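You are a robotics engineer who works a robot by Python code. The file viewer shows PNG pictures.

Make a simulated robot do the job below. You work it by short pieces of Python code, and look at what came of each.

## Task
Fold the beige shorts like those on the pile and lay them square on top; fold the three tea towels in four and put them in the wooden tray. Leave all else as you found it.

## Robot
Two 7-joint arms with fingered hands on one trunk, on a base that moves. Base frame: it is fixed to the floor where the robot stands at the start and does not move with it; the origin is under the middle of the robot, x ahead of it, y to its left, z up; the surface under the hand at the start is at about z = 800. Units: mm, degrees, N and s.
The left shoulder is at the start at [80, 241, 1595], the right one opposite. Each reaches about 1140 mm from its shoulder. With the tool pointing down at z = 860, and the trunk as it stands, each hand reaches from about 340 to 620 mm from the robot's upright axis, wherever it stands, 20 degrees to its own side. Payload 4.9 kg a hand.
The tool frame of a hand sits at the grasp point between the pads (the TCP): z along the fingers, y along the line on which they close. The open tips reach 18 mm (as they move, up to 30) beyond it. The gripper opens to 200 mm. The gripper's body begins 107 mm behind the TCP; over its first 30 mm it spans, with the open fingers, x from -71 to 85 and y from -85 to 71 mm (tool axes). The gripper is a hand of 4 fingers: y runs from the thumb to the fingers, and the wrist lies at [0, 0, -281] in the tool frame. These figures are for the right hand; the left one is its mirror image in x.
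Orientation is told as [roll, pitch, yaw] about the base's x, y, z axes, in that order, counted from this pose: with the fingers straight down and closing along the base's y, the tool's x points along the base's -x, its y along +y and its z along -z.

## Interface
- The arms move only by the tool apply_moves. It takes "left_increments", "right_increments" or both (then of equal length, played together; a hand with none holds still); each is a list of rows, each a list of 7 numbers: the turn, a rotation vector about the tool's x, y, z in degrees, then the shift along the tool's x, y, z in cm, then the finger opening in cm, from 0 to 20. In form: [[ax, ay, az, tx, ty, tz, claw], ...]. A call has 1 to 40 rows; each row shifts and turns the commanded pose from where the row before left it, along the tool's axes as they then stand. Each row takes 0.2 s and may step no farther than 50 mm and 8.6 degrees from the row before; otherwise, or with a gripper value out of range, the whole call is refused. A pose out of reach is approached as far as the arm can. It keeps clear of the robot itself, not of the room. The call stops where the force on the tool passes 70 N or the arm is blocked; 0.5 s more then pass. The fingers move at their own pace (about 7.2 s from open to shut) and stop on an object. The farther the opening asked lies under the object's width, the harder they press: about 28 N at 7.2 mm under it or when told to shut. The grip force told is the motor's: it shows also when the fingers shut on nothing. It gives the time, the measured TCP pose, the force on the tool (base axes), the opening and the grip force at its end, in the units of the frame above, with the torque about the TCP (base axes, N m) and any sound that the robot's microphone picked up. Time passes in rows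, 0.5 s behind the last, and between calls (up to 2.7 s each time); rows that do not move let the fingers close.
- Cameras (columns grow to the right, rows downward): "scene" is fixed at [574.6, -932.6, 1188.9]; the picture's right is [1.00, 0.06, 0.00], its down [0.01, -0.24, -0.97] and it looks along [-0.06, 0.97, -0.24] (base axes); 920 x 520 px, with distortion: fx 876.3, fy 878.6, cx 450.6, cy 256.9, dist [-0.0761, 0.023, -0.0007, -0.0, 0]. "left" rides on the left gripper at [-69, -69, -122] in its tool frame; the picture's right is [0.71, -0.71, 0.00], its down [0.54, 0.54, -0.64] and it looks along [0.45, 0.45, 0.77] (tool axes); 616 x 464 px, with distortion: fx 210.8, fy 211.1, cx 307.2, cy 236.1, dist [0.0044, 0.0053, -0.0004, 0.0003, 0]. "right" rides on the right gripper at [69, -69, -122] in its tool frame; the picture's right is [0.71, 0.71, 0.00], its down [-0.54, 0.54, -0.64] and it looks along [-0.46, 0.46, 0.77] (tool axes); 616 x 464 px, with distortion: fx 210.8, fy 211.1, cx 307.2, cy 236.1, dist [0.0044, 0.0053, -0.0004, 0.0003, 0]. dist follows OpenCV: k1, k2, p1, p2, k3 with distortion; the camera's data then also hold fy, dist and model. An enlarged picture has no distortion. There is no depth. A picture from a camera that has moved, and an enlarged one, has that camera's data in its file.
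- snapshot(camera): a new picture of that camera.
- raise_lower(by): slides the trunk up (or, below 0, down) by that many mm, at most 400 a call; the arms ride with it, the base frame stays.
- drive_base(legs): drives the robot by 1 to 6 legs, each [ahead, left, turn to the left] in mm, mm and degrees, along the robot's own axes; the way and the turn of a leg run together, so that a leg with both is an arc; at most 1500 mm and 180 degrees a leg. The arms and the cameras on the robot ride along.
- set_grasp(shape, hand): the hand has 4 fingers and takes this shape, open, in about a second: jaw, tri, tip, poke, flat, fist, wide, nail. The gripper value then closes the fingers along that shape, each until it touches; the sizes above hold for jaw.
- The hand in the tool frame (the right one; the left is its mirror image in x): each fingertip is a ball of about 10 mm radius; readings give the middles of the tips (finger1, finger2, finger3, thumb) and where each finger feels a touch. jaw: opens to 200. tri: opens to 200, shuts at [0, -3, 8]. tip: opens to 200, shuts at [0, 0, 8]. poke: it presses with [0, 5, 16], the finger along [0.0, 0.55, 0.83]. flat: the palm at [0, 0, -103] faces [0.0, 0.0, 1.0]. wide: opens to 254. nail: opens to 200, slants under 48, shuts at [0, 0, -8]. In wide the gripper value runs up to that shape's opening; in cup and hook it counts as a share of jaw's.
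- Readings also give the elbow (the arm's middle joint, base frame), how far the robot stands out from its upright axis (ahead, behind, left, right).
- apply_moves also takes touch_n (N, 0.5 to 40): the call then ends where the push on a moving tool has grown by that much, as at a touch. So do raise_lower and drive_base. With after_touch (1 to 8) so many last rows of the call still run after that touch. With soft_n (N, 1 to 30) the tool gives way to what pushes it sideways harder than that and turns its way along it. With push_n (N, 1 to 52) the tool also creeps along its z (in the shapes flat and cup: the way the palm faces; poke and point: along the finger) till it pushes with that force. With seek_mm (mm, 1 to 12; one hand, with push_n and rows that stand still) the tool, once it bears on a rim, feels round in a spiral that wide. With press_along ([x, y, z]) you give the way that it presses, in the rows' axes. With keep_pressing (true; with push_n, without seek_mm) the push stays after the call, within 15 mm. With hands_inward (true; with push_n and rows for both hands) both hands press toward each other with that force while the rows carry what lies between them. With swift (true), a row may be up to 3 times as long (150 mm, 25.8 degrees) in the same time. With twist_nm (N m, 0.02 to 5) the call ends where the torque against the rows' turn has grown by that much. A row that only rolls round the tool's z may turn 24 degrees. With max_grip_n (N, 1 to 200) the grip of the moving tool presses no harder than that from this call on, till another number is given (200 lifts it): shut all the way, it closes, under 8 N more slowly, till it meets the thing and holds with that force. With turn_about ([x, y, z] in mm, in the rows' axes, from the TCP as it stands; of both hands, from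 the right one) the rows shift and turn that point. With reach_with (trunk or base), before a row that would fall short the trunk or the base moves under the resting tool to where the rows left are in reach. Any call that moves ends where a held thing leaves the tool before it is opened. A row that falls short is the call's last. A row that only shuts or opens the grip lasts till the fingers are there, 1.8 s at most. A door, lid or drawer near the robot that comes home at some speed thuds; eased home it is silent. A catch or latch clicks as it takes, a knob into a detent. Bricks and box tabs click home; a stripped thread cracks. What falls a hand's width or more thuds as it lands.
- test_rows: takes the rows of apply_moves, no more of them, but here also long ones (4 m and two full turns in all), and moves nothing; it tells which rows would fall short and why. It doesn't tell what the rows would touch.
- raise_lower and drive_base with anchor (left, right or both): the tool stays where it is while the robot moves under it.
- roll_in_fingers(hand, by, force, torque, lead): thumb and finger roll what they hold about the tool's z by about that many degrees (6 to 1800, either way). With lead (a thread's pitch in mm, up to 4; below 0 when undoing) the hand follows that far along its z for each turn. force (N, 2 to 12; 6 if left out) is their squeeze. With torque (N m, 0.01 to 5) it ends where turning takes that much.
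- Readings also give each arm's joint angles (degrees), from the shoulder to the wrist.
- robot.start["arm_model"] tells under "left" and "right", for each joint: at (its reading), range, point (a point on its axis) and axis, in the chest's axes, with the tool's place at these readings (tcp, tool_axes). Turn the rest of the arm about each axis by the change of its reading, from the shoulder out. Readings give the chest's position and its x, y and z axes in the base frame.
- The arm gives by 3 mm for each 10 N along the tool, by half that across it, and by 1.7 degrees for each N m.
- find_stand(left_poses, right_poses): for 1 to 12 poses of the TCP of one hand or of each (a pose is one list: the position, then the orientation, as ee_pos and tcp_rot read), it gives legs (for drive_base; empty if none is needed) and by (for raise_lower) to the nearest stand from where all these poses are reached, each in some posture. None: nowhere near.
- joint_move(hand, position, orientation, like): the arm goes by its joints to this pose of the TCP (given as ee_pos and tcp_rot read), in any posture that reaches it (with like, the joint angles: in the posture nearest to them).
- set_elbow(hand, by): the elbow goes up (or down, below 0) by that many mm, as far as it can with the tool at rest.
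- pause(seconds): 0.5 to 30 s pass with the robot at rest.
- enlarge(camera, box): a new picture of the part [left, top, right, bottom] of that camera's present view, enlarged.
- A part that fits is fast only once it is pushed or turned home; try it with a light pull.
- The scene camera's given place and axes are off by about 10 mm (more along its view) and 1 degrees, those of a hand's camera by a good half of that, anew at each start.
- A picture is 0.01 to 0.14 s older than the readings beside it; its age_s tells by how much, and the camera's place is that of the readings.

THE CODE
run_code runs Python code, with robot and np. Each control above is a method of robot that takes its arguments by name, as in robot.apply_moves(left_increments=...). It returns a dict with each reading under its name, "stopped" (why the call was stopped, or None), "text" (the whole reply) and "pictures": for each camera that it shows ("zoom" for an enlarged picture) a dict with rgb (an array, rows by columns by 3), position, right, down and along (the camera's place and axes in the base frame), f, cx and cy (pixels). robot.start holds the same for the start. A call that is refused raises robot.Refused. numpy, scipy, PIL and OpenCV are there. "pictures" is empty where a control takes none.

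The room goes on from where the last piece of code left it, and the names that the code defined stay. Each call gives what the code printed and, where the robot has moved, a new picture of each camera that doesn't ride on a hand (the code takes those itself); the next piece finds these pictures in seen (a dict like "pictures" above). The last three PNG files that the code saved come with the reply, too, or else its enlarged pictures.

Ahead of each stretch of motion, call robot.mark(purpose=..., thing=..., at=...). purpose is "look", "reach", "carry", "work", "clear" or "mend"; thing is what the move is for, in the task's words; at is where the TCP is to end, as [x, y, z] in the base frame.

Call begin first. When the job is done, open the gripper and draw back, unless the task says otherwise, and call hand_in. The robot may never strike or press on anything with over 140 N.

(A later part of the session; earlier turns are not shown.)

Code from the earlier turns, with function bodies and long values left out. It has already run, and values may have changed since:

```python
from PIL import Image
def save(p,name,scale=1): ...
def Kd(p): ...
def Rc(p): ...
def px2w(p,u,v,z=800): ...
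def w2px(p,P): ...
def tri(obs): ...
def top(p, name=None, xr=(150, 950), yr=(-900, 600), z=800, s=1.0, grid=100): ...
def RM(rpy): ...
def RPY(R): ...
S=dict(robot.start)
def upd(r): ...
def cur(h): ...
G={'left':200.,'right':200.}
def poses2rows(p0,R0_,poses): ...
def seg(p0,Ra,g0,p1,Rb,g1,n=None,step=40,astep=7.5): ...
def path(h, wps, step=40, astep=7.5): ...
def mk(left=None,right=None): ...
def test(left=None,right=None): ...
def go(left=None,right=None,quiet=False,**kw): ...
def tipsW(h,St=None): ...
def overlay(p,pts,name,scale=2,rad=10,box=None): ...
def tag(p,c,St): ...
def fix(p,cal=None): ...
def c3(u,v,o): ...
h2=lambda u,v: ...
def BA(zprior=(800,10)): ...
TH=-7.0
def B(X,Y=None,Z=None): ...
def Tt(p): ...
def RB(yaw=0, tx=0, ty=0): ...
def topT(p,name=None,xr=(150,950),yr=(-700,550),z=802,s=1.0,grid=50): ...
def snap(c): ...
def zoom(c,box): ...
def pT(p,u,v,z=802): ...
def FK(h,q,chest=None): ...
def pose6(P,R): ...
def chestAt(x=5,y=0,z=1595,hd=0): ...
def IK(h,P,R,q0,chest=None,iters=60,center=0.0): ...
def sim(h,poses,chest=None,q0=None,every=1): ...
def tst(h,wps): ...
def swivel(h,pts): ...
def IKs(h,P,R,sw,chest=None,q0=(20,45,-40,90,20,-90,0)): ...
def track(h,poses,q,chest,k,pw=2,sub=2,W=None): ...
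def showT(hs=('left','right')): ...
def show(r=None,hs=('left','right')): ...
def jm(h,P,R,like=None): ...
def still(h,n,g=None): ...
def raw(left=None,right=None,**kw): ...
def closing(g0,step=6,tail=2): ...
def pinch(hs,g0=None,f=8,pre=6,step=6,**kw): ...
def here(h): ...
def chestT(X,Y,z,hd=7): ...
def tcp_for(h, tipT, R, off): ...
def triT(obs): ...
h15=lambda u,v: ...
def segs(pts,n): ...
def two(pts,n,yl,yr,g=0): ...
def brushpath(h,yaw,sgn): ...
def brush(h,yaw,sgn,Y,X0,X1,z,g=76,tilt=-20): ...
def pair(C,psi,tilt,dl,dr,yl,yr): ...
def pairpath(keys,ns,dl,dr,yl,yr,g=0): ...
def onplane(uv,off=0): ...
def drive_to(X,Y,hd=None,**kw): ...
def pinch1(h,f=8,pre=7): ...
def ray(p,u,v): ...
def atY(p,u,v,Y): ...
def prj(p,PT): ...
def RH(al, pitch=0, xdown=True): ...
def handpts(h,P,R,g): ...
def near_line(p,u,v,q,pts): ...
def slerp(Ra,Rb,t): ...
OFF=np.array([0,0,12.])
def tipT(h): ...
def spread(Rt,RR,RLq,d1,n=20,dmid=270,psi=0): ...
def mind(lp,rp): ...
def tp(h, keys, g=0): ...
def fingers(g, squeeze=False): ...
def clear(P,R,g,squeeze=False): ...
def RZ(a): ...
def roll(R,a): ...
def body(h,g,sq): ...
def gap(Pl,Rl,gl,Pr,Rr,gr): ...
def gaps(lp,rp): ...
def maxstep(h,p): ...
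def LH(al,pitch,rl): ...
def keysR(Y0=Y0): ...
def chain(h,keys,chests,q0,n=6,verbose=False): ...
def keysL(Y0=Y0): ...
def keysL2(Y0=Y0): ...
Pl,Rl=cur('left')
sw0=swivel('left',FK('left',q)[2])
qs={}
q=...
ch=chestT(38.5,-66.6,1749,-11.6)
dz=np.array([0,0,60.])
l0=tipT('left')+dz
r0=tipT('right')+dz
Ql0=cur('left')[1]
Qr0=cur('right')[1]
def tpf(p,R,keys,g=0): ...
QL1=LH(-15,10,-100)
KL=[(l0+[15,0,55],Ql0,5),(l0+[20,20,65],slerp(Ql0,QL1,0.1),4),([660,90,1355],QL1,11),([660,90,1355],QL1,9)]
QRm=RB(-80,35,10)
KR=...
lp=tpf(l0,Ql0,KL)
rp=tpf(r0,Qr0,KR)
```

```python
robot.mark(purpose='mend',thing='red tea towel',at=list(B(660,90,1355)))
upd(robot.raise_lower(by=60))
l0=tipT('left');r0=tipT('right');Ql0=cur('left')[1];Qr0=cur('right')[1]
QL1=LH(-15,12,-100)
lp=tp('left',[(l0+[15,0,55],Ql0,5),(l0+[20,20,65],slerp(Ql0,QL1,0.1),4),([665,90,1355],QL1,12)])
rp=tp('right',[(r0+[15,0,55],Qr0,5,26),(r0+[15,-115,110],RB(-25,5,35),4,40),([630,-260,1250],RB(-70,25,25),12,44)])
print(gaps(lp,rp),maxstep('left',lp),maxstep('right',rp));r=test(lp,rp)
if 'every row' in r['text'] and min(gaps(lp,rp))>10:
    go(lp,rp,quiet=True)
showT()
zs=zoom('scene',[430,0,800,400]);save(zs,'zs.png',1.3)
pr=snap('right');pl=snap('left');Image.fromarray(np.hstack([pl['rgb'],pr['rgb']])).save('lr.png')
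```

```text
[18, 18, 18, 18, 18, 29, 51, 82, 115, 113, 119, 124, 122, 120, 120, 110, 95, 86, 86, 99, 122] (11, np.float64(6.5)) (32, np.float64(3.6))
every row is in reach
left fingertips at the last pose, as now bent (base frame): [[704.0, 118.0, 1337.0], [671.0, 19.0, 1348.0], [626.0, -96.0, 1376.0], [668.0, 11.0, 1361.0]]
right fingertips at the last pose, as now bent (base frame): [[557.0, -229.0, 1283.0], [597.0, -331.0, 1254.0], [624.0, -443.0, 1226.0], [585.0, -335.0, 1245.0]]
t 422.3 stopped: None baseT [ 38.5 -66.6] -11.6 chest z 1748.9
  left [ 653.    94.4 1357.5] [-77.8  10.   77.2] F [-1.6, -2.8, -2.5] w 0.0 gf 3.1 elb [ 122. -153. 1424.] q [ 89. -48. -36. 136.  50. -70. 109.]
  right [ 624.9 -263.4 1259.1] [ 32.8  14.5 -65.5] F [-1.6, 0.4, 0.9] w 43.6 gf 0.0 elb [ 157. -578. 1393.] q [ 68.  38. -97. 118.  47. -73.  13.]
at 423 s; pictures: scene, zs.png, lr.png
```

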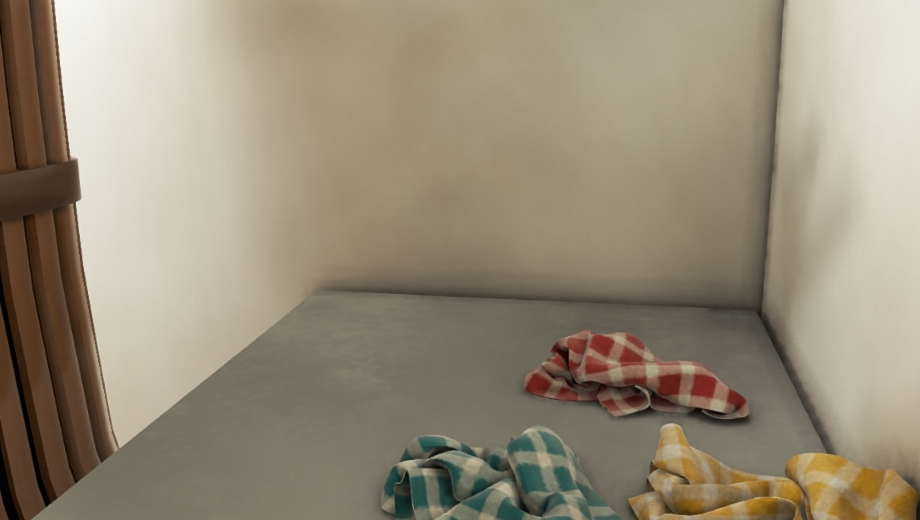

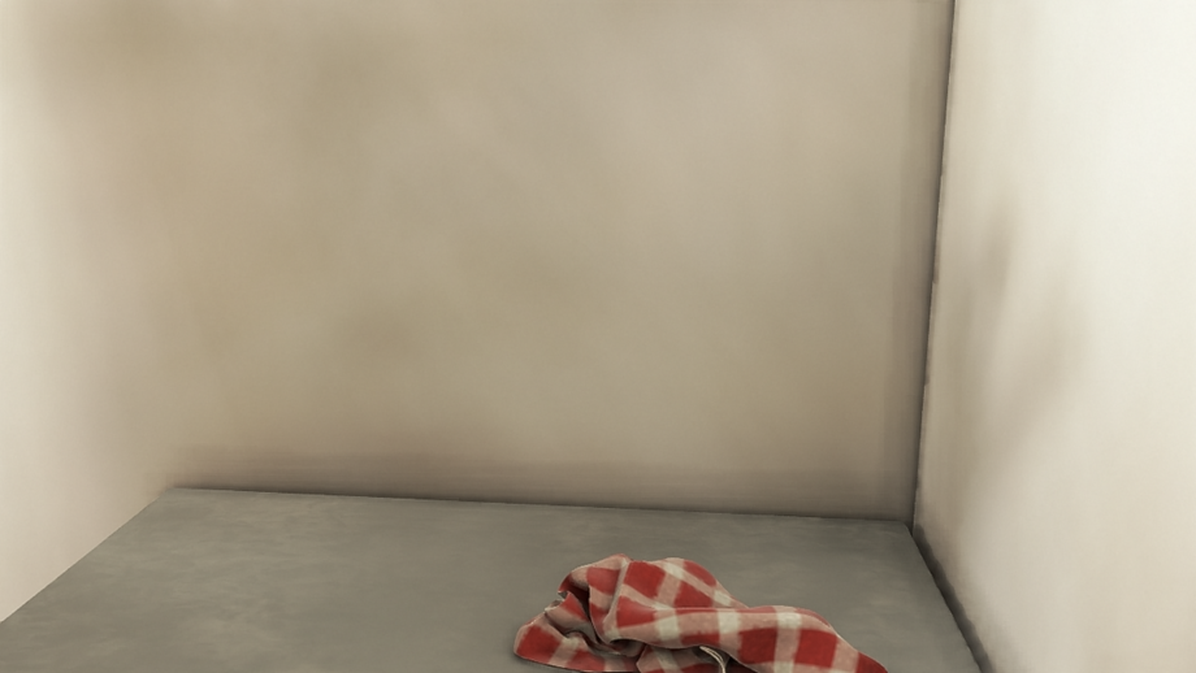

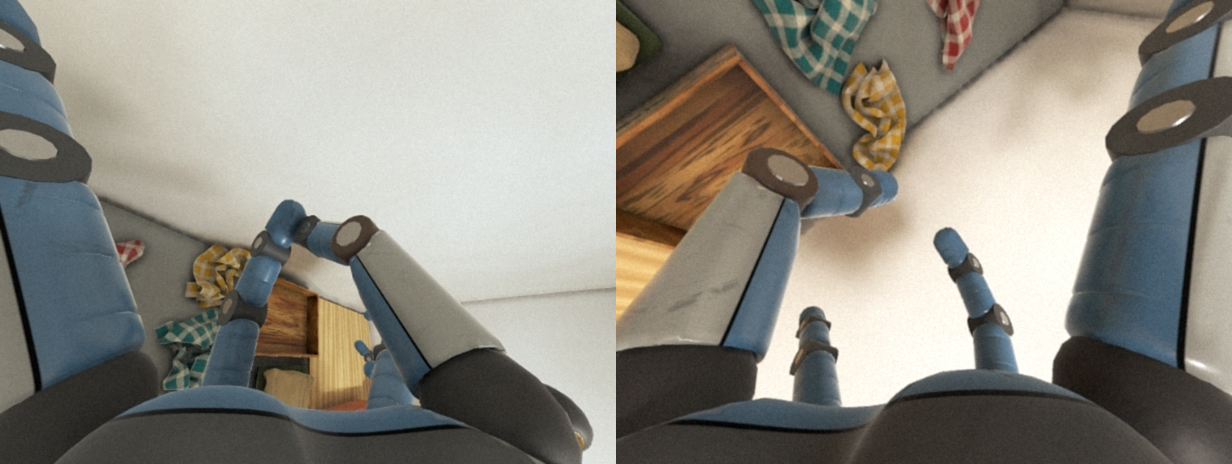

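```python
print(S['text'][:400])
zs=zoom('scene',[500,300,780,440]);save(zs,'zs.png',1.4)
zr=zoom('right',[270,0,410,100]);save(zr,'zr.png',1.3)
topT(zs,'t.png',xr=(520,900),yr=(-100,300),z=810,s=2,grid=50);
```

```text
time: 0.0
left_ee_pos: [388.3, 308.7, 999.8]
left_tcp_rot: [0.1, 0.2, -0.1]
left_contact_force: [0.0, 0.0, 0.0]
left_wrist_torque: [0.0, 0.0, 0.0]
left_grip_width: 199.9
left_gripper_force: 0.2
left_shape: jaw
left_fingertips: [[-110.3, 0.4, 8.8], [0.1, 110.5, 8.3], [110.5, -0.3, 8.4], [0.3, -110.2, 8.4]]
left_joint angles: [93.0, -37.7, -52.9, 129.6, -30.0, -102.6, 36.0]
left_elbow: [126.0, -10.0
at 423 s; pictures: zs.png, zr.png, t.png
```

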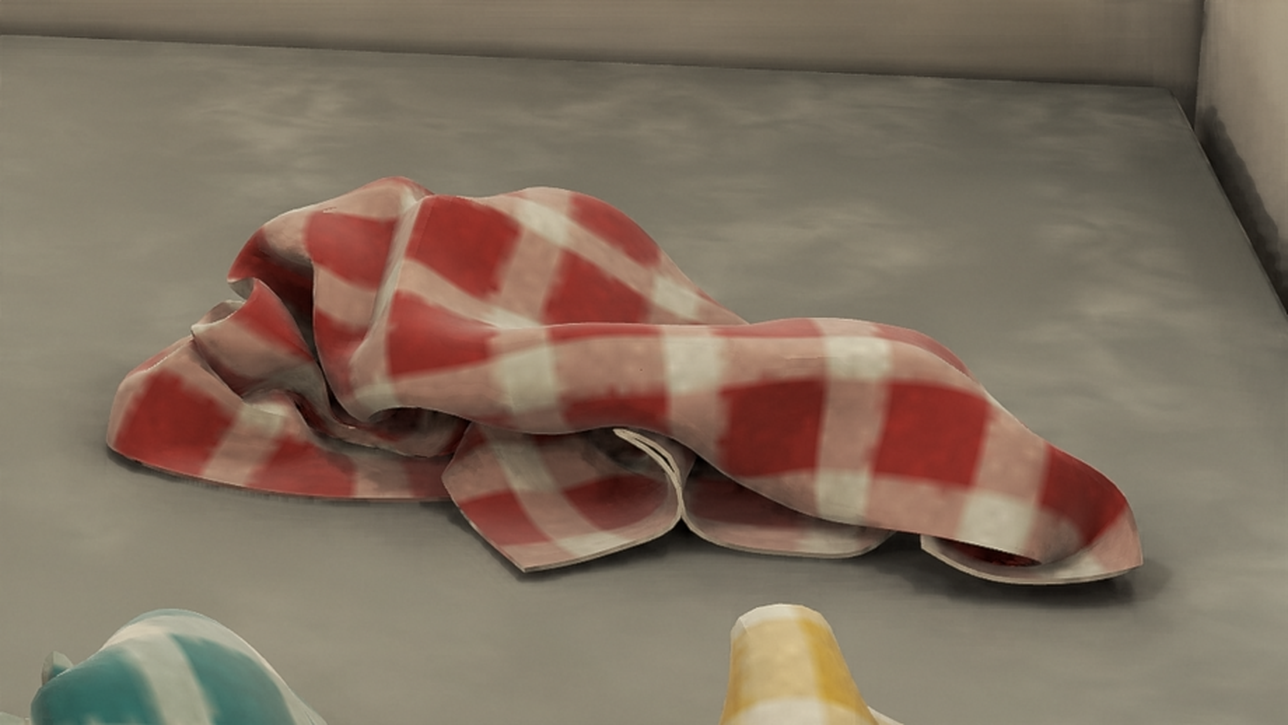

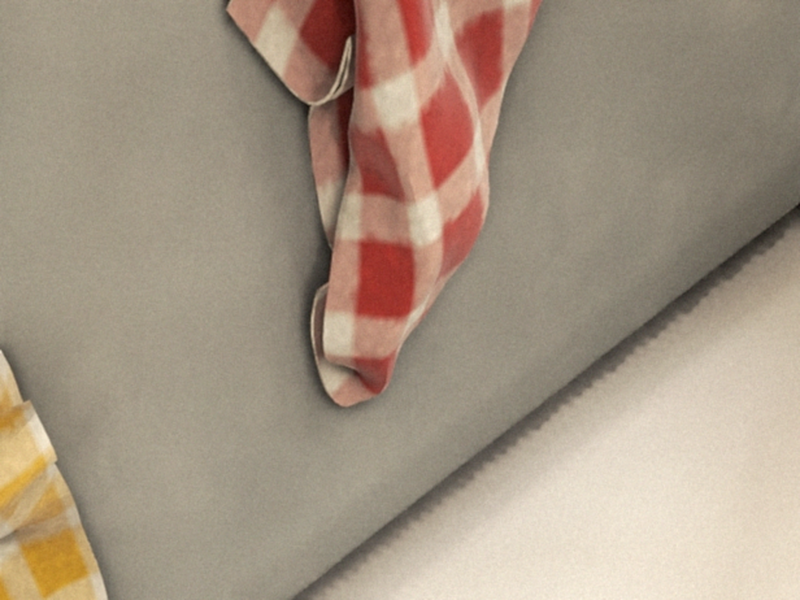

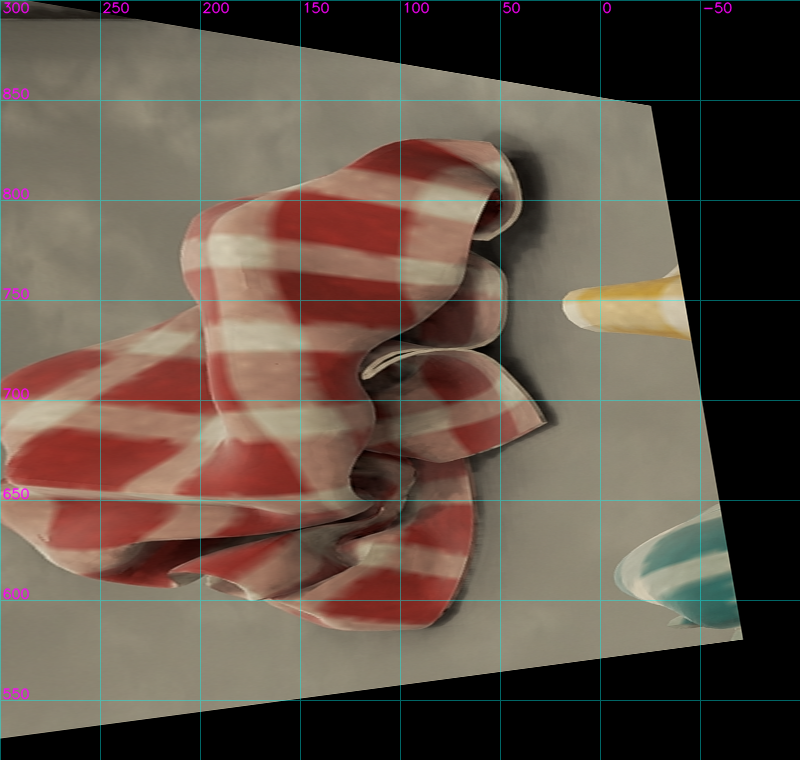

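```python
def stand():
    x,y,h=S['robot x, y, heading'];t=Tt([x,y,0]);return t[0],t[1],h-TH
def rf2T(a,b,st=None):
    X,Y,hd=st or stand();c,s=np.cos(np.radians(hd)),np.sin(np.radians(hd));return [X+a*c-b*s,Y+a*s+b*c]
G['left']=0
lp=tp('left',[([*rf2T(440,250),1190],RH(stand()[2]-12,5),15,44)])
sim('left',lp,every=5);print(maxstep('left',lp));r=test(lp)
if 'every row' in r['text']:
    robot.mark(purpose='mend',thing='fallen red tea towel',at=list(B(690,55,820)))
    go(lp,quiet=True)
    drive_to(20,-130,25)
    upd(robot.raise_lower(by=-100));showT()
pr=snap('right');pl=snap('left');Image.fromarray(np.hstack([pl['rgb'],pr['rgb']])).save('lr.png')
```

```text
left [ 643.   94. 1346.] err 0 0 q [ 86. -47. -34. 135.  53. -67. 101.] elbT [ 106. -147. 1420.]
left [ 595.   94. 1291.] err 0 0 q [ 74. -46. -20. 128.  70. -63.  57.] elbT [  43. -115. 1409.]
left [ 547.   94. 1235.] err 0 0 q [ 68. -45. -11. 120.  83. -66.  13.] elbT [  14.  -89. 1402.]
left [ 509.   95. 1191.] err 0 0 q [ 65. -43.  -5. 113.  88. -72. -19.] elbT [   3.  -72. 1395.]
(15, np.float64(6.8))
every row is in reach
left fingertips at the last pose, as now bent (base frame): [[518.0, 31.0, 1336.0], [513.0, 27.0, 1206.0], [499.0, 43.0, 1051.0], [521.0, 33.0, 1191.0]]
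t 428.6 stopped: None baseT [  19.7 -130.3] 25.3 chest z 1748.2
  left [ 297.8  284.7 1190.8] [  1.4 -84.7  12.1] F [-1.3, -0.6, -1.4] w 43.9 gf 0.1 elb [  55. -152. 1399.] q [ 77. -44.  -7. 114.  83. -81. -20.]
  right [ 606.9   69.2 1259.3] [ 32.8  14.5 -28.3] F [-1.6, -0.9, 1.5] w 43.6 gf 0.1 elb [ 425. -464. 1393.] q [ 68.  38. -97. 118.  47. -73.  13.]
t 430.4 stopped: None baseT [  19.7 -130.3] 25.3 chest z 1648.5
  left [ 297.3  284.1 1091.5] [  1.7 -84.7  11.9] F [-1.3, -1.4, -2.6] w 43.9 gf 0.1 elb [  55. -152. 1300.] q [ 77. -44.  -7. 114.  83. -81. -20.]
  right [ 606.1   69.  1160. ] [ 32.8  14.5 -28.3] F [-1.7, -1.9, -0.1] w 43.6 gf 0.0 elb [ 425. -465. 1293.] q [ 68.  38. -97. 118.  47. -73.  13.]
at 430 s; pictures: scene, lr.png
```

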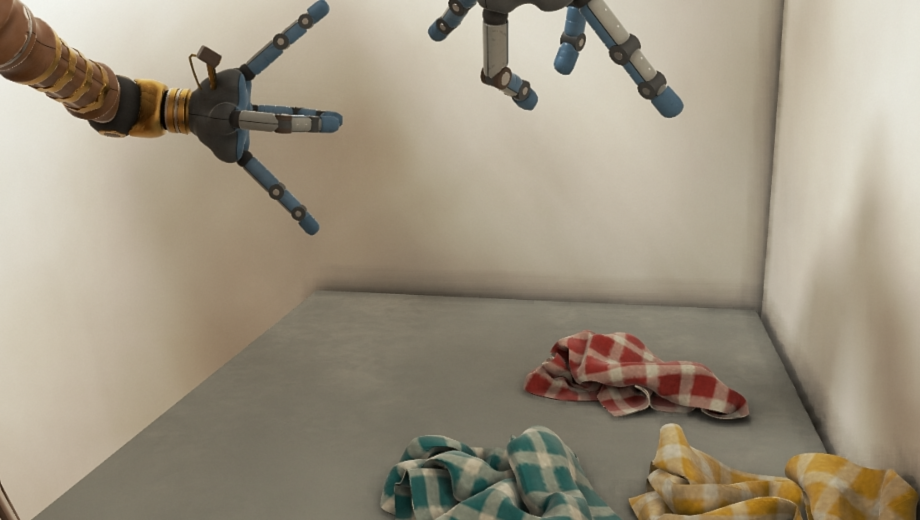

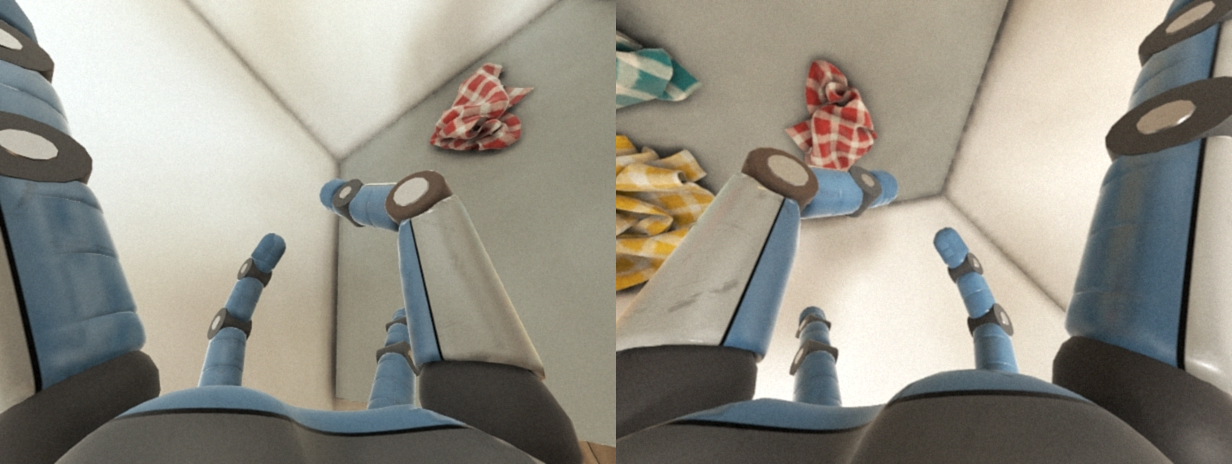

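```python
zl=zoom('left',[410,50,560,170]);save(zl,'zl.png',1.5)
rp=path('right',[(B(680,30,960),RB(-75,0),50,9)])
sim('right',rp,every=4)
robot.mark(purpose='reach',thing='corner of the red tea towel',at=list(B(690,55,820)))
go(right=rp,quiet=True);showT(['right'])
pr=snap('right');save(pr,'r.png',1.5)
topT(pr,'t.png',xr=(540,880),yr=(-40,260),z=812,s=2.5,grid=25);
```

```text
right [ 614.   65. 1138.] err 0 0 q [ 65.  37. -96. 115.  45. -75.  18.] elbT [ 428. -453. 1291.]
right [ 647.   47. 1049.] err 0 0 q [ 53.  36. -90. 101.  37. -83.  35.] elbT [ 445. -400. 1286.]
right [680.  30. 960.] err 0 0 q [ 36.  38. -80.  78.  37. -86.  49.] elbT [ 477. -327. 1300.]
t 432.7 stopped: None baseT [  19.8 -130.3] 25.3 chest z 1648.6
  right [680.7  29.9 959.1] [ -0.3   0.1 -75.3] F [-0.9, -0.3, 0.1] w 49.9 gf 0.1 elb [ 476. -329. 1298.] q [ 37.  38. -80.  79.  37. -87.  49.]
at 433 s; pictures: scene, zl.png, r.png, t.png
```

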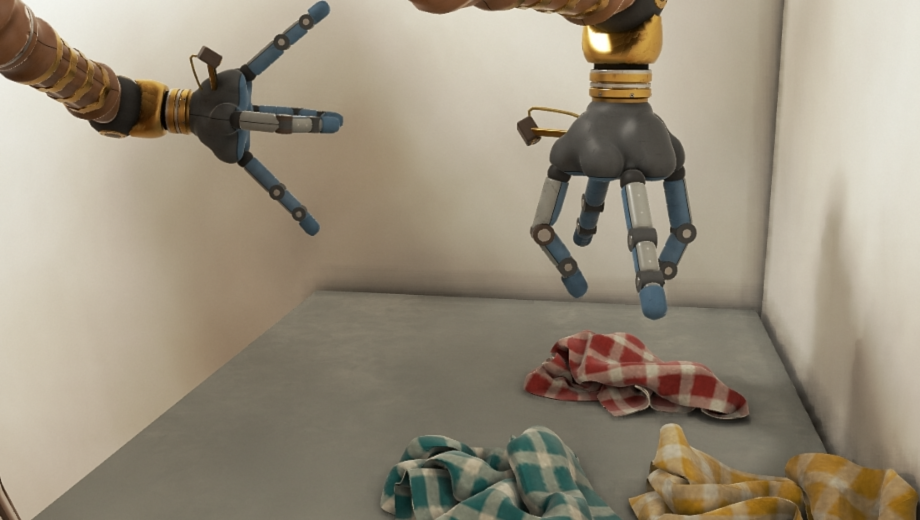

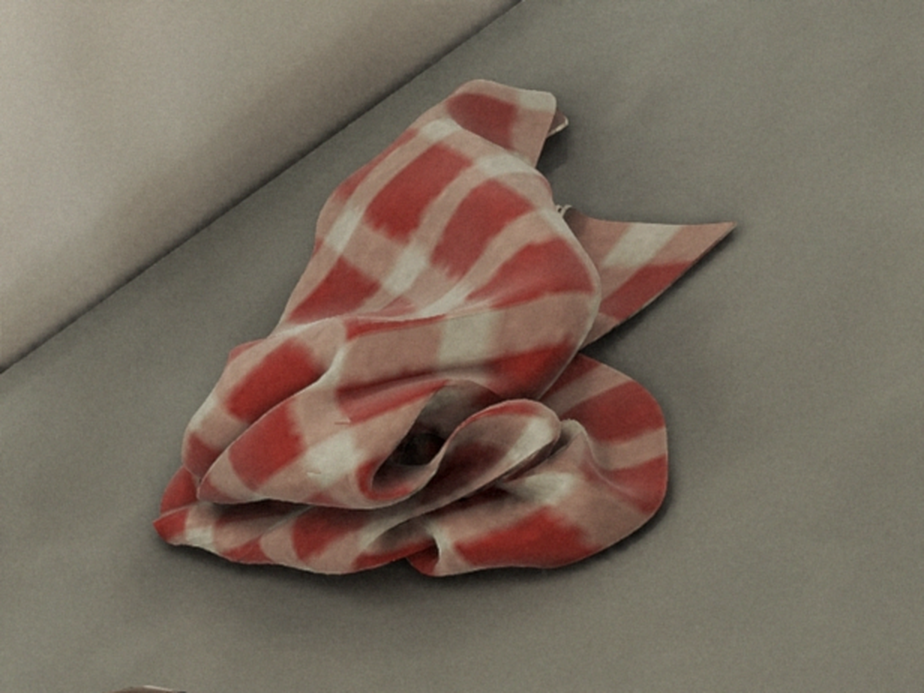

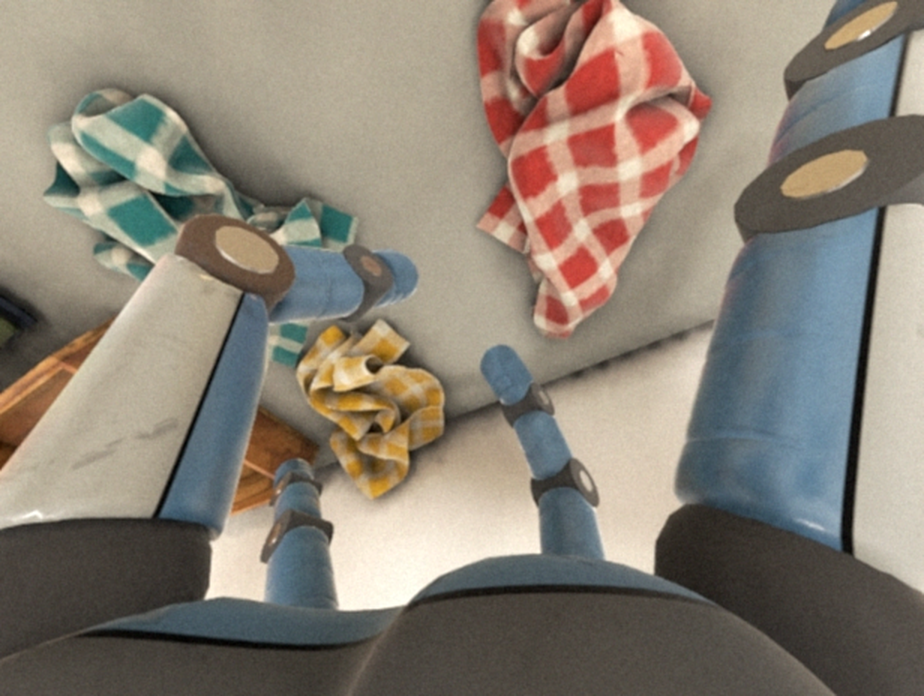

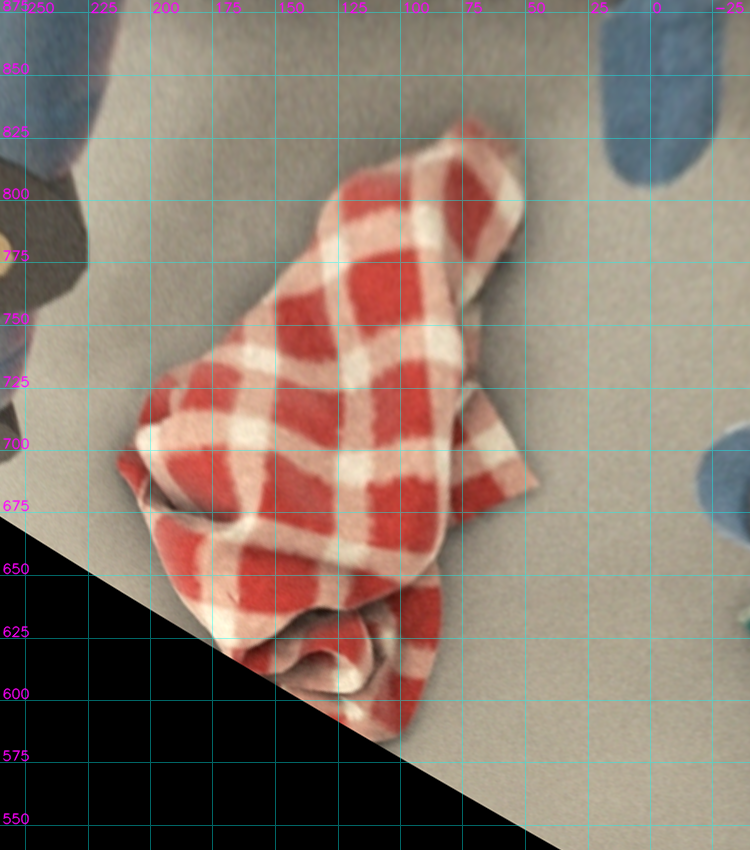

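```python
zs=zoom('scene',[560,340,700,430])
print(triT([(pr,476/1.5,226/1.5),(zl,736/1.5,224/1.5),(snap('scene'),614,417)]))
Q=RB(-102)
rp=path('right',[(B(695,62,865),Q,48,5),(B(695,71,826),Q,48,4)])
go(right=rp,quiet=True);showT(['right'])
zr=zoom('right',[190,100,430,320]);save(zr,'zr.png',1.5)
zs=zoom('scene',[560,340,700,430]);save(zs,'zs.png',1.2)
```

```text
(array([689.,  42., 804.]), array([1.7, 1.6, 1. ]))
t 435.1 stopped: None baseT [  19.7 -130.3] 25.3 chest z 1648.2
  right [695.2  70.9 826.3] [   0.5   -0.1 -101.8] F [0.4, 0.4, -0.3] w 48.3 gf 0.0 elb [ 468. -222. 1304.] q [ 15.  38. -68.  45.  38. -66.  69.]
at 435 s; pictures: scene, zr.png, zs.png
```

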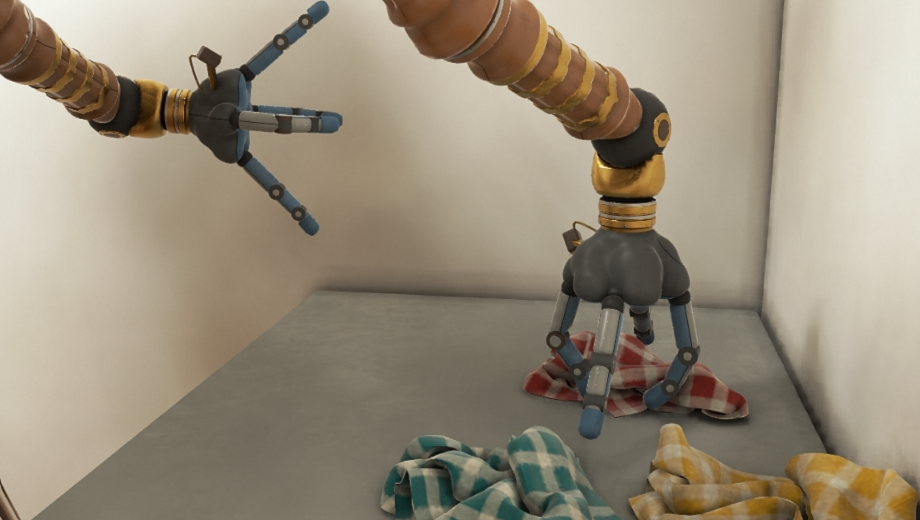

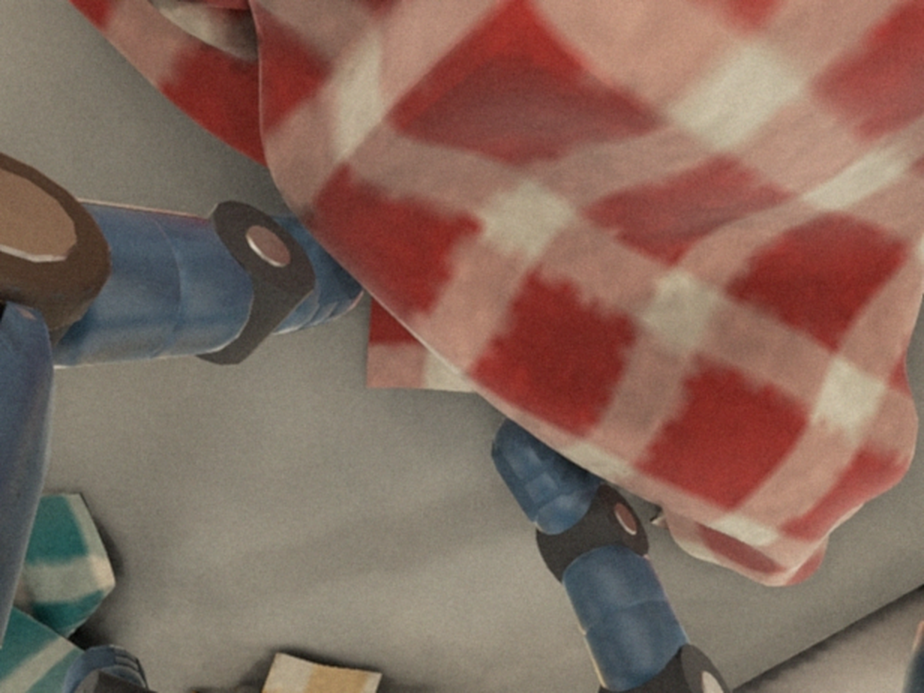

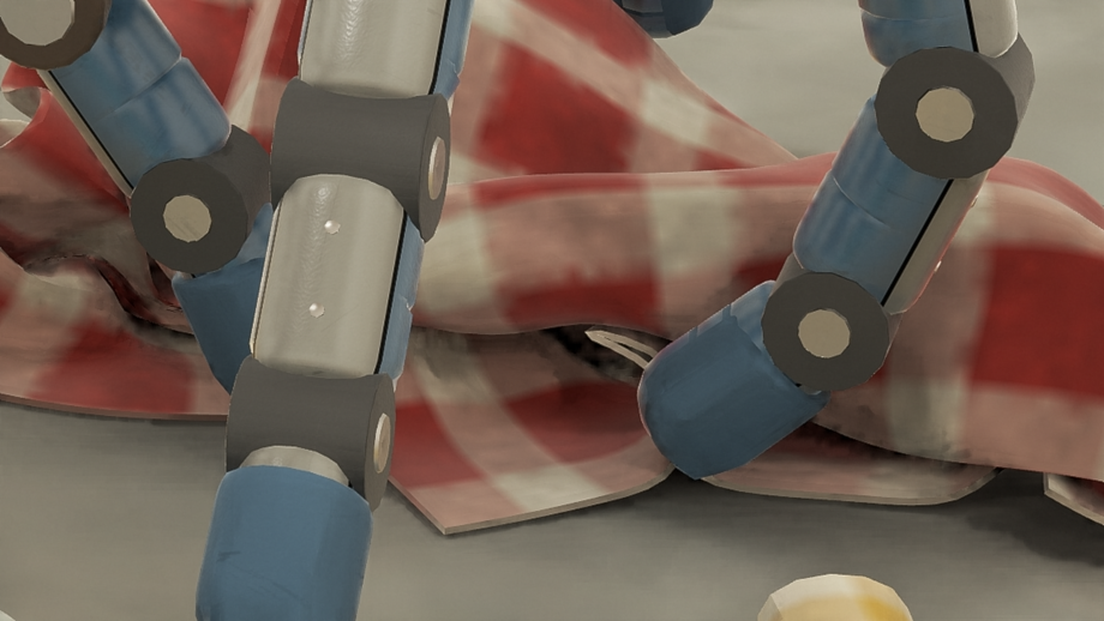

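```python
go(right=path('right',[(B(695,76,822),Q,48,2)]),quiet=True)
pinch1('right',7,4)
zs=zoom('scene',[560,340,700,430]);save(zs,'zs0.png',1)
go(right=path('right',[(B(694,68,835),Q,0,2),(B(690,40,880),Q,0,3)]),quiet=True);showT(['right'])
zr=zoom('right',[190,100,430,320]);save(zr,'zr.png',1.3)
zs=zoom('scene',[520,290,760,440]);save(zs,'zs.png',1.2)
```

```text
t 440.8 stopped: None baseT [  19.8 -130.3] 25.3 chest z 1648.2
  right [696.8  77.  821.9] [  -0.1    0.3 -101.8] F [0.4, 0.8, 5.0] w 0.0 gf 28.2 elb [ 470. -209. 1308.] q [ 12.  38. -67.  42.  39. -65.  68.]
right [[127.4, -0.3, 2.3], [0.1, 8.4, 10.9], [-128.8, 0.0, -1.3], [-0.3, -3.6, 10.5]]
t 442.3 stopped: None baseT [  19.7 -130.3] 25.3 chest z 1648.3
  right [687.9  38.8 878.7] [   0.    -0.1 -102.2] F [1.1, -0.1, 0.6] w 0.0 gf 14.3 elb [ 454. -284. 1282.] q [ 28.  33. -71.  64.  32. -78.  70.]
at 443 s; pictures: scene, zs0.png, zr.png, zs.png
```

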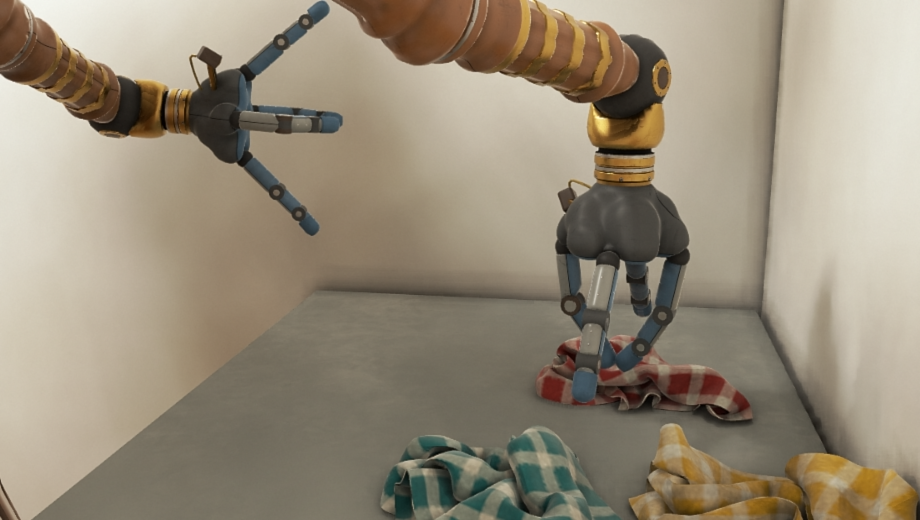

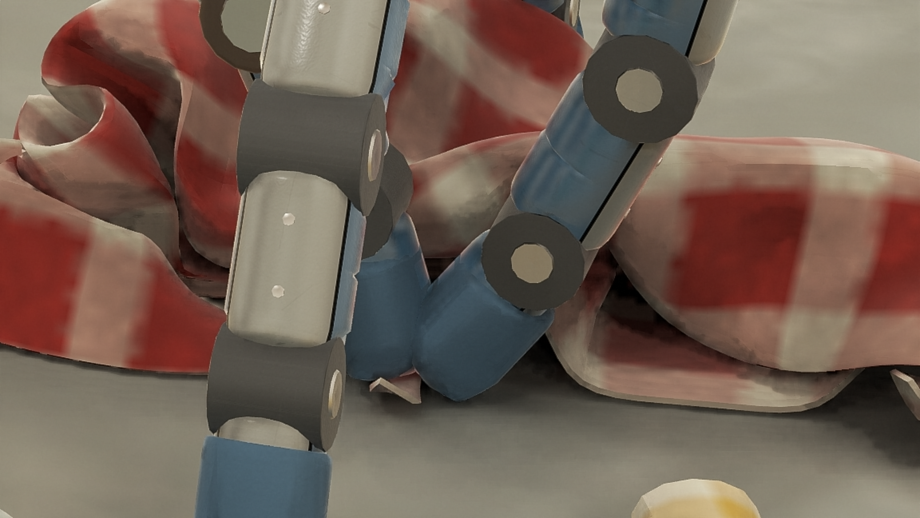

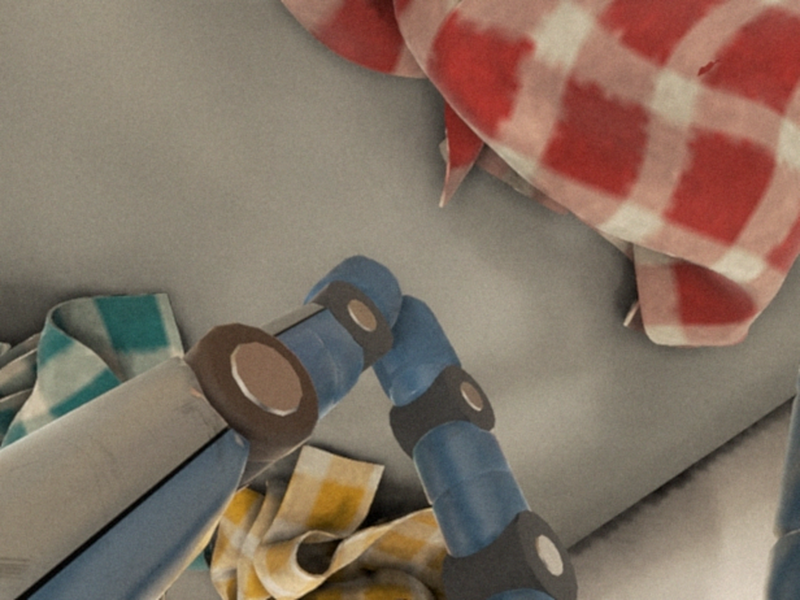

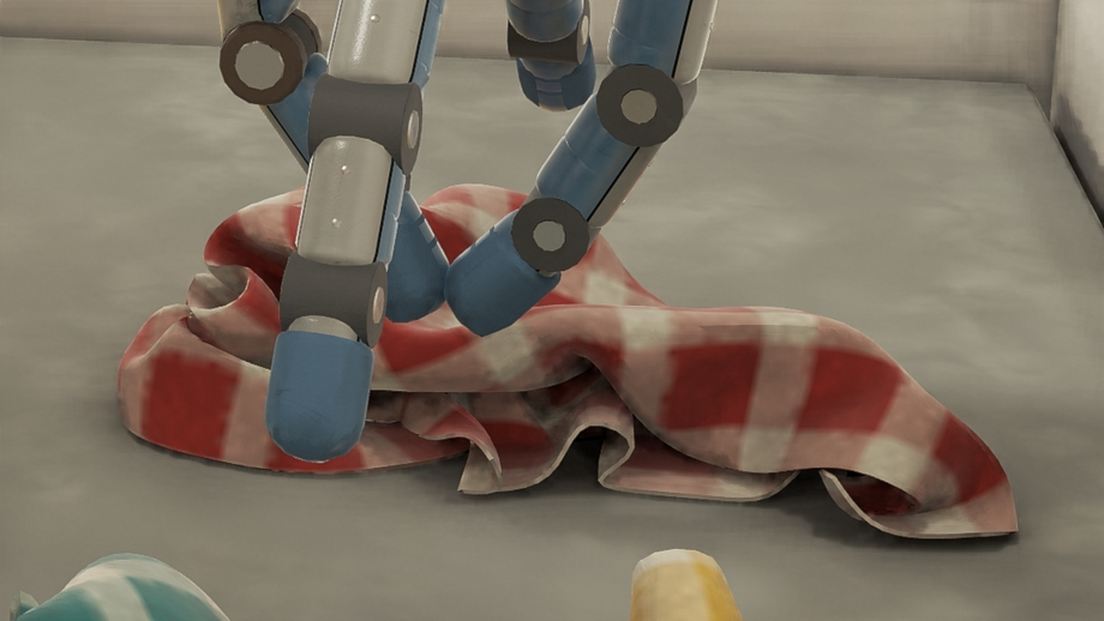

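```python
zr=zoom('right',[280,90,400,190]);save(zr,'zr.png',1.5)
zs=zoom('scene',[580,365,690,425]);save(zs,'zs.png',1.2)
zl=zoom('left',[440,50,560,150]);save(zl,'zl.png',1.5)
```

```text
at 443 s; pictures: zr.png, zs.png, zl.png
```

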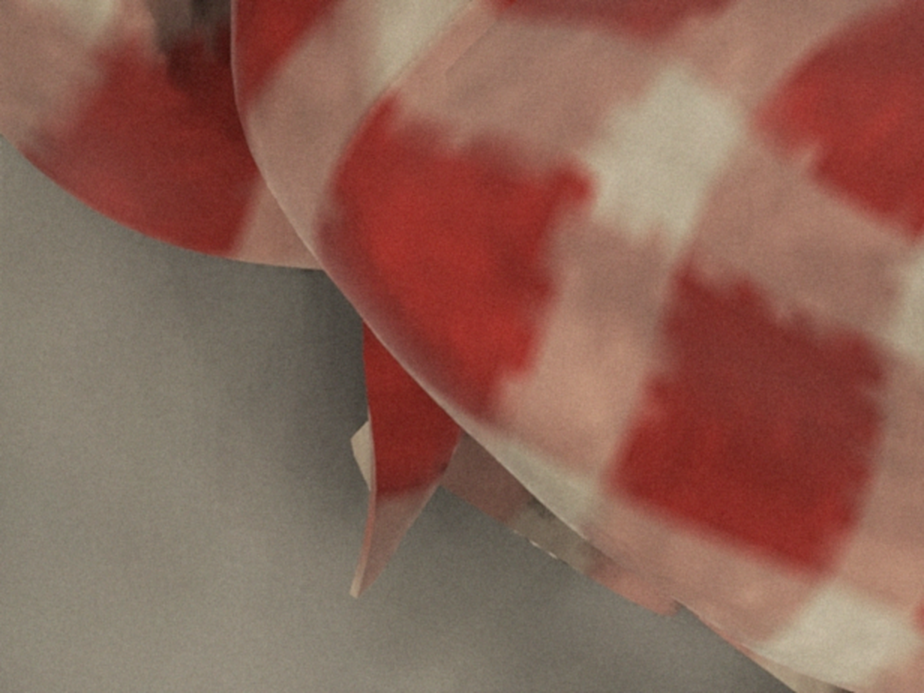

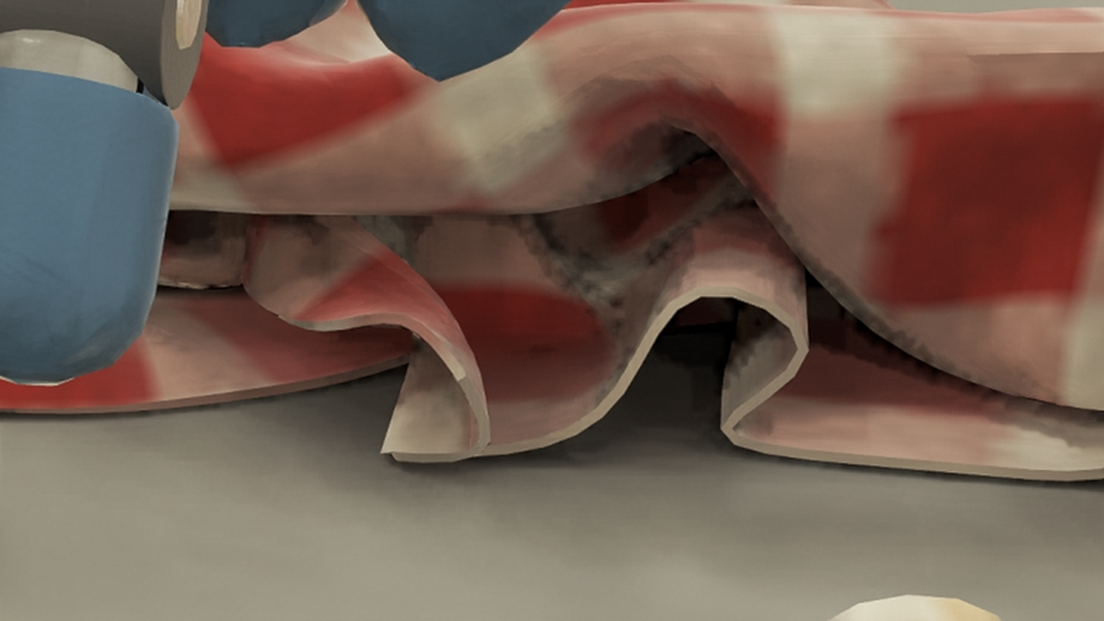

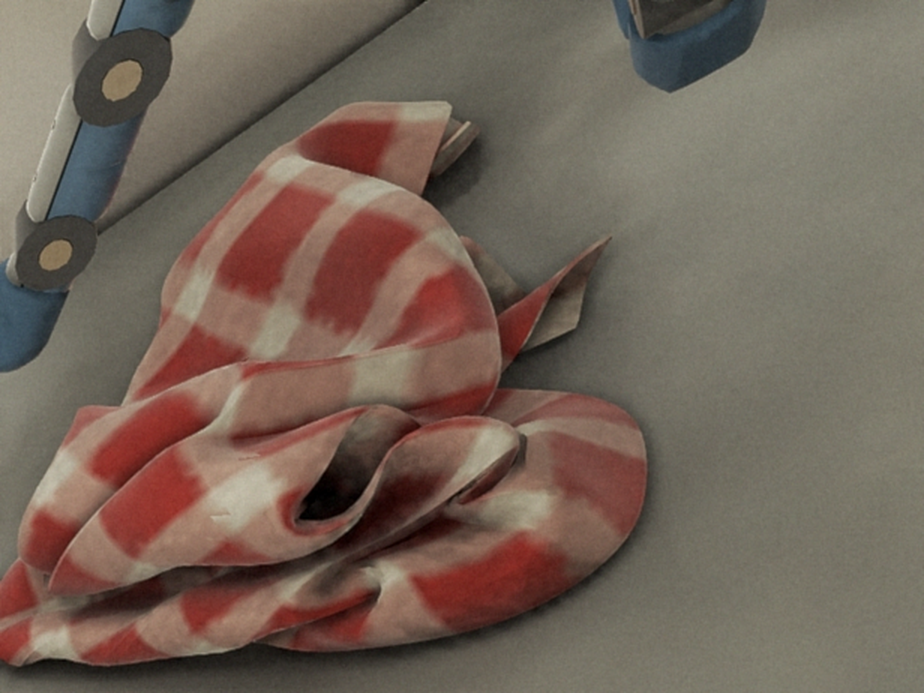

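```python
print('tip',triT([(zr,355/1.5,597/1.5),(zs,465/1.2,378/1.2),(zl,610/1.5,237/1.5)]))
print('low fold',triT([(zr,351/1.5,440/1.5),(zs,385/1.2,453/1.2),(zl,577/1.5,327/1.5)]))
e1=[(465/1.2,378/1.2),(440/1.2,345/1.2),(410/1.2,322/1.2),(310/1.2,325/1.2),(250/1.2,290/1.2)]
for uv in[(590,250),(555,290),(535,330),(515,360)]: print('e1',near_line(zl,uv[0]/1.5,uv[1]/1.5,zs,e1))
e2=[(465/1.2,378/1.2),(460/1.2,330/1.2),(400/1.2,260/1.2),(340/1.2,215/1.2)]
for uv in[(560,268),(530,292),(500,315)]: print('crest',near_line(zl,uv[0]/1.5,uv[1]/1.5,zs,e2))
```

```text
tip (array([701.,  53., 817.]), array([2. , 0.1, 2. ]))
low fold (array([692.,  65., 802.]), array([2.3, 0.4, 2.2]))
e1 (np.float64(0.000420001423638766), array([698.,  56., 819.]))
e1 (np.float64(0.04316044221071589), array([693.,  65., 817.]))
e1 (np.float64(0.034856355574172174), array([687.,  72., 814.]))
e1 (np.float64(0.0001087146959118937), array([681.,  79., 813.]))
crest (np.float64(0.0019174176189977552), array([700.,  62., 817.]))
crest (np.float64(0.02746334067039929), array([700.,  68., 816.]))
crest (np.float64(0.00843293182754448), array([697.,  76., 816.]))
at 443 s; pictures: none, as the robot has not moved
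```

```python
Q=RB(-97)
robot.mark(purpose='mend',thing='corner of the red tea towel',at=list(B(708,88,820)))
raw(right=still('right',1,45))
rp=path('right',[(B(706,48,850),Q,64,3),(B(707,58,825),Q,64,3),(B(709,88,824),Q,64,4)])
go(right=rp,quiet=True);showT(['right'])
zs=zoom('scene',[550,340,720,430]);save(zs,'zs.png',1.2)
zl=zoom('left',[410,40,570,170]);save(zl,'zl.png',1.3)
```

```text
t 443.9 stopped: None baseT [  19.7 -130.3] 25.3 chest z 1648.3
  right [688.3  39.1 878.5] [  -0.1   -0.3 -102.3] F [0.6, -0.5, 1.0] w 45.1 gf 0.0 elb [ 455. -283. 1282.] q [ 28.  33. -71.  63.  32. -78.  70.]
t 446.5 stopped: None baseT [  19.7 -130.3] 25.3 chest z 1648.2
  right [708.8  88.8 824. ] [  0.    0.1 -96.7] F [-1.6, -1.4, 0.5] w 63.4 gf 0.1 elb [ 475. -183. 1321.] q [  8.  41. -64.  36.  41. -63.  61.]
at 446 s; pictures: scene, zs.png, zl.png
```

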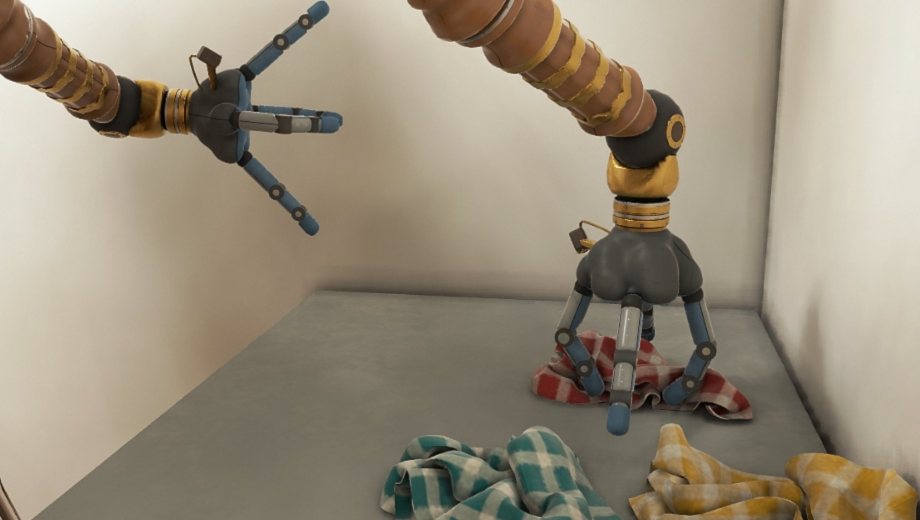

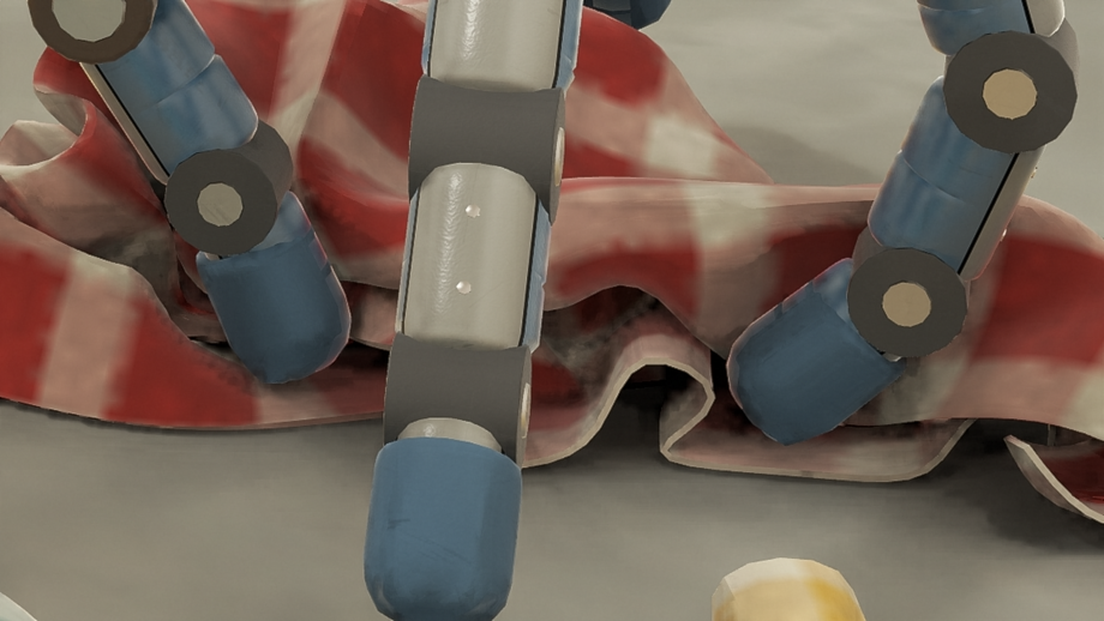

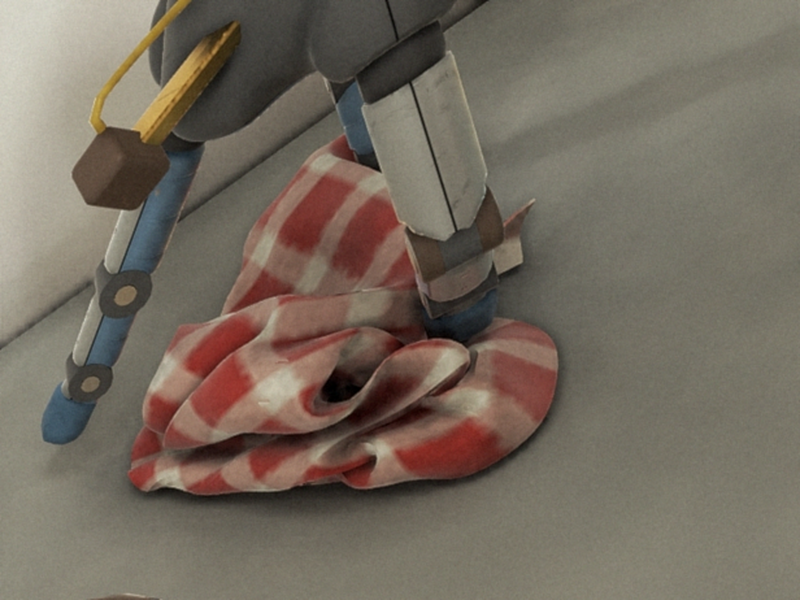

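```python
go(right=path('right',[(B(711,88,822),Q,60,1)]),quiet=True)
raw(right=still('right',2,0));print(S['right_fingertips'])
zs=zoom('scene',[550,340,720,430]);save(zs,'zs0.png',1)
go(right=path('right',[(B(710,78,832),Q,0,2),(B(706,45,880),Q,0,3)]),quiet=True);showT(['right'])
zr=zoom('right',[190,100,430,320]);save(zr,'zr.png',1.3)
zs=zoom('scene',[520,290,760,440]);save(zs,'zs.png',1.2)
```

```text
t 448.3 stopped: None baseT [  19.7 -130.3] 25.3 chest z 1648.3
  right [711.6  87.5 821.6] [  0.    0.1 -97.2] F [-1.4, -0.4, 1.3] w 16.9 gf 28.1 elb [ 475. -178. 1323.] q [  7.  41. -63.  34.  41. -62.  60.]
[[128.7, 0.2, 1.0], [-0.4, 3.8, -3.8], [-118.2, -0.5, 5.1], [-0.2, -14.6, 3.0]]
t 450.2 stopped: None baseT [  19.7 -130.3] 25.3 chest z 1648.4
  right [706.1  44.3 880.4] [  0.    0.2 -97.2] F [-0.6, -0.9, 0.3] w 9.8 gf 28.0 elb [ 469. -274. 1294.] q [ 26.  36. -70.  60.  35. -76.  64.]
at 451 s; pictures: scene, zs0.png, zr.png, zs.png
```

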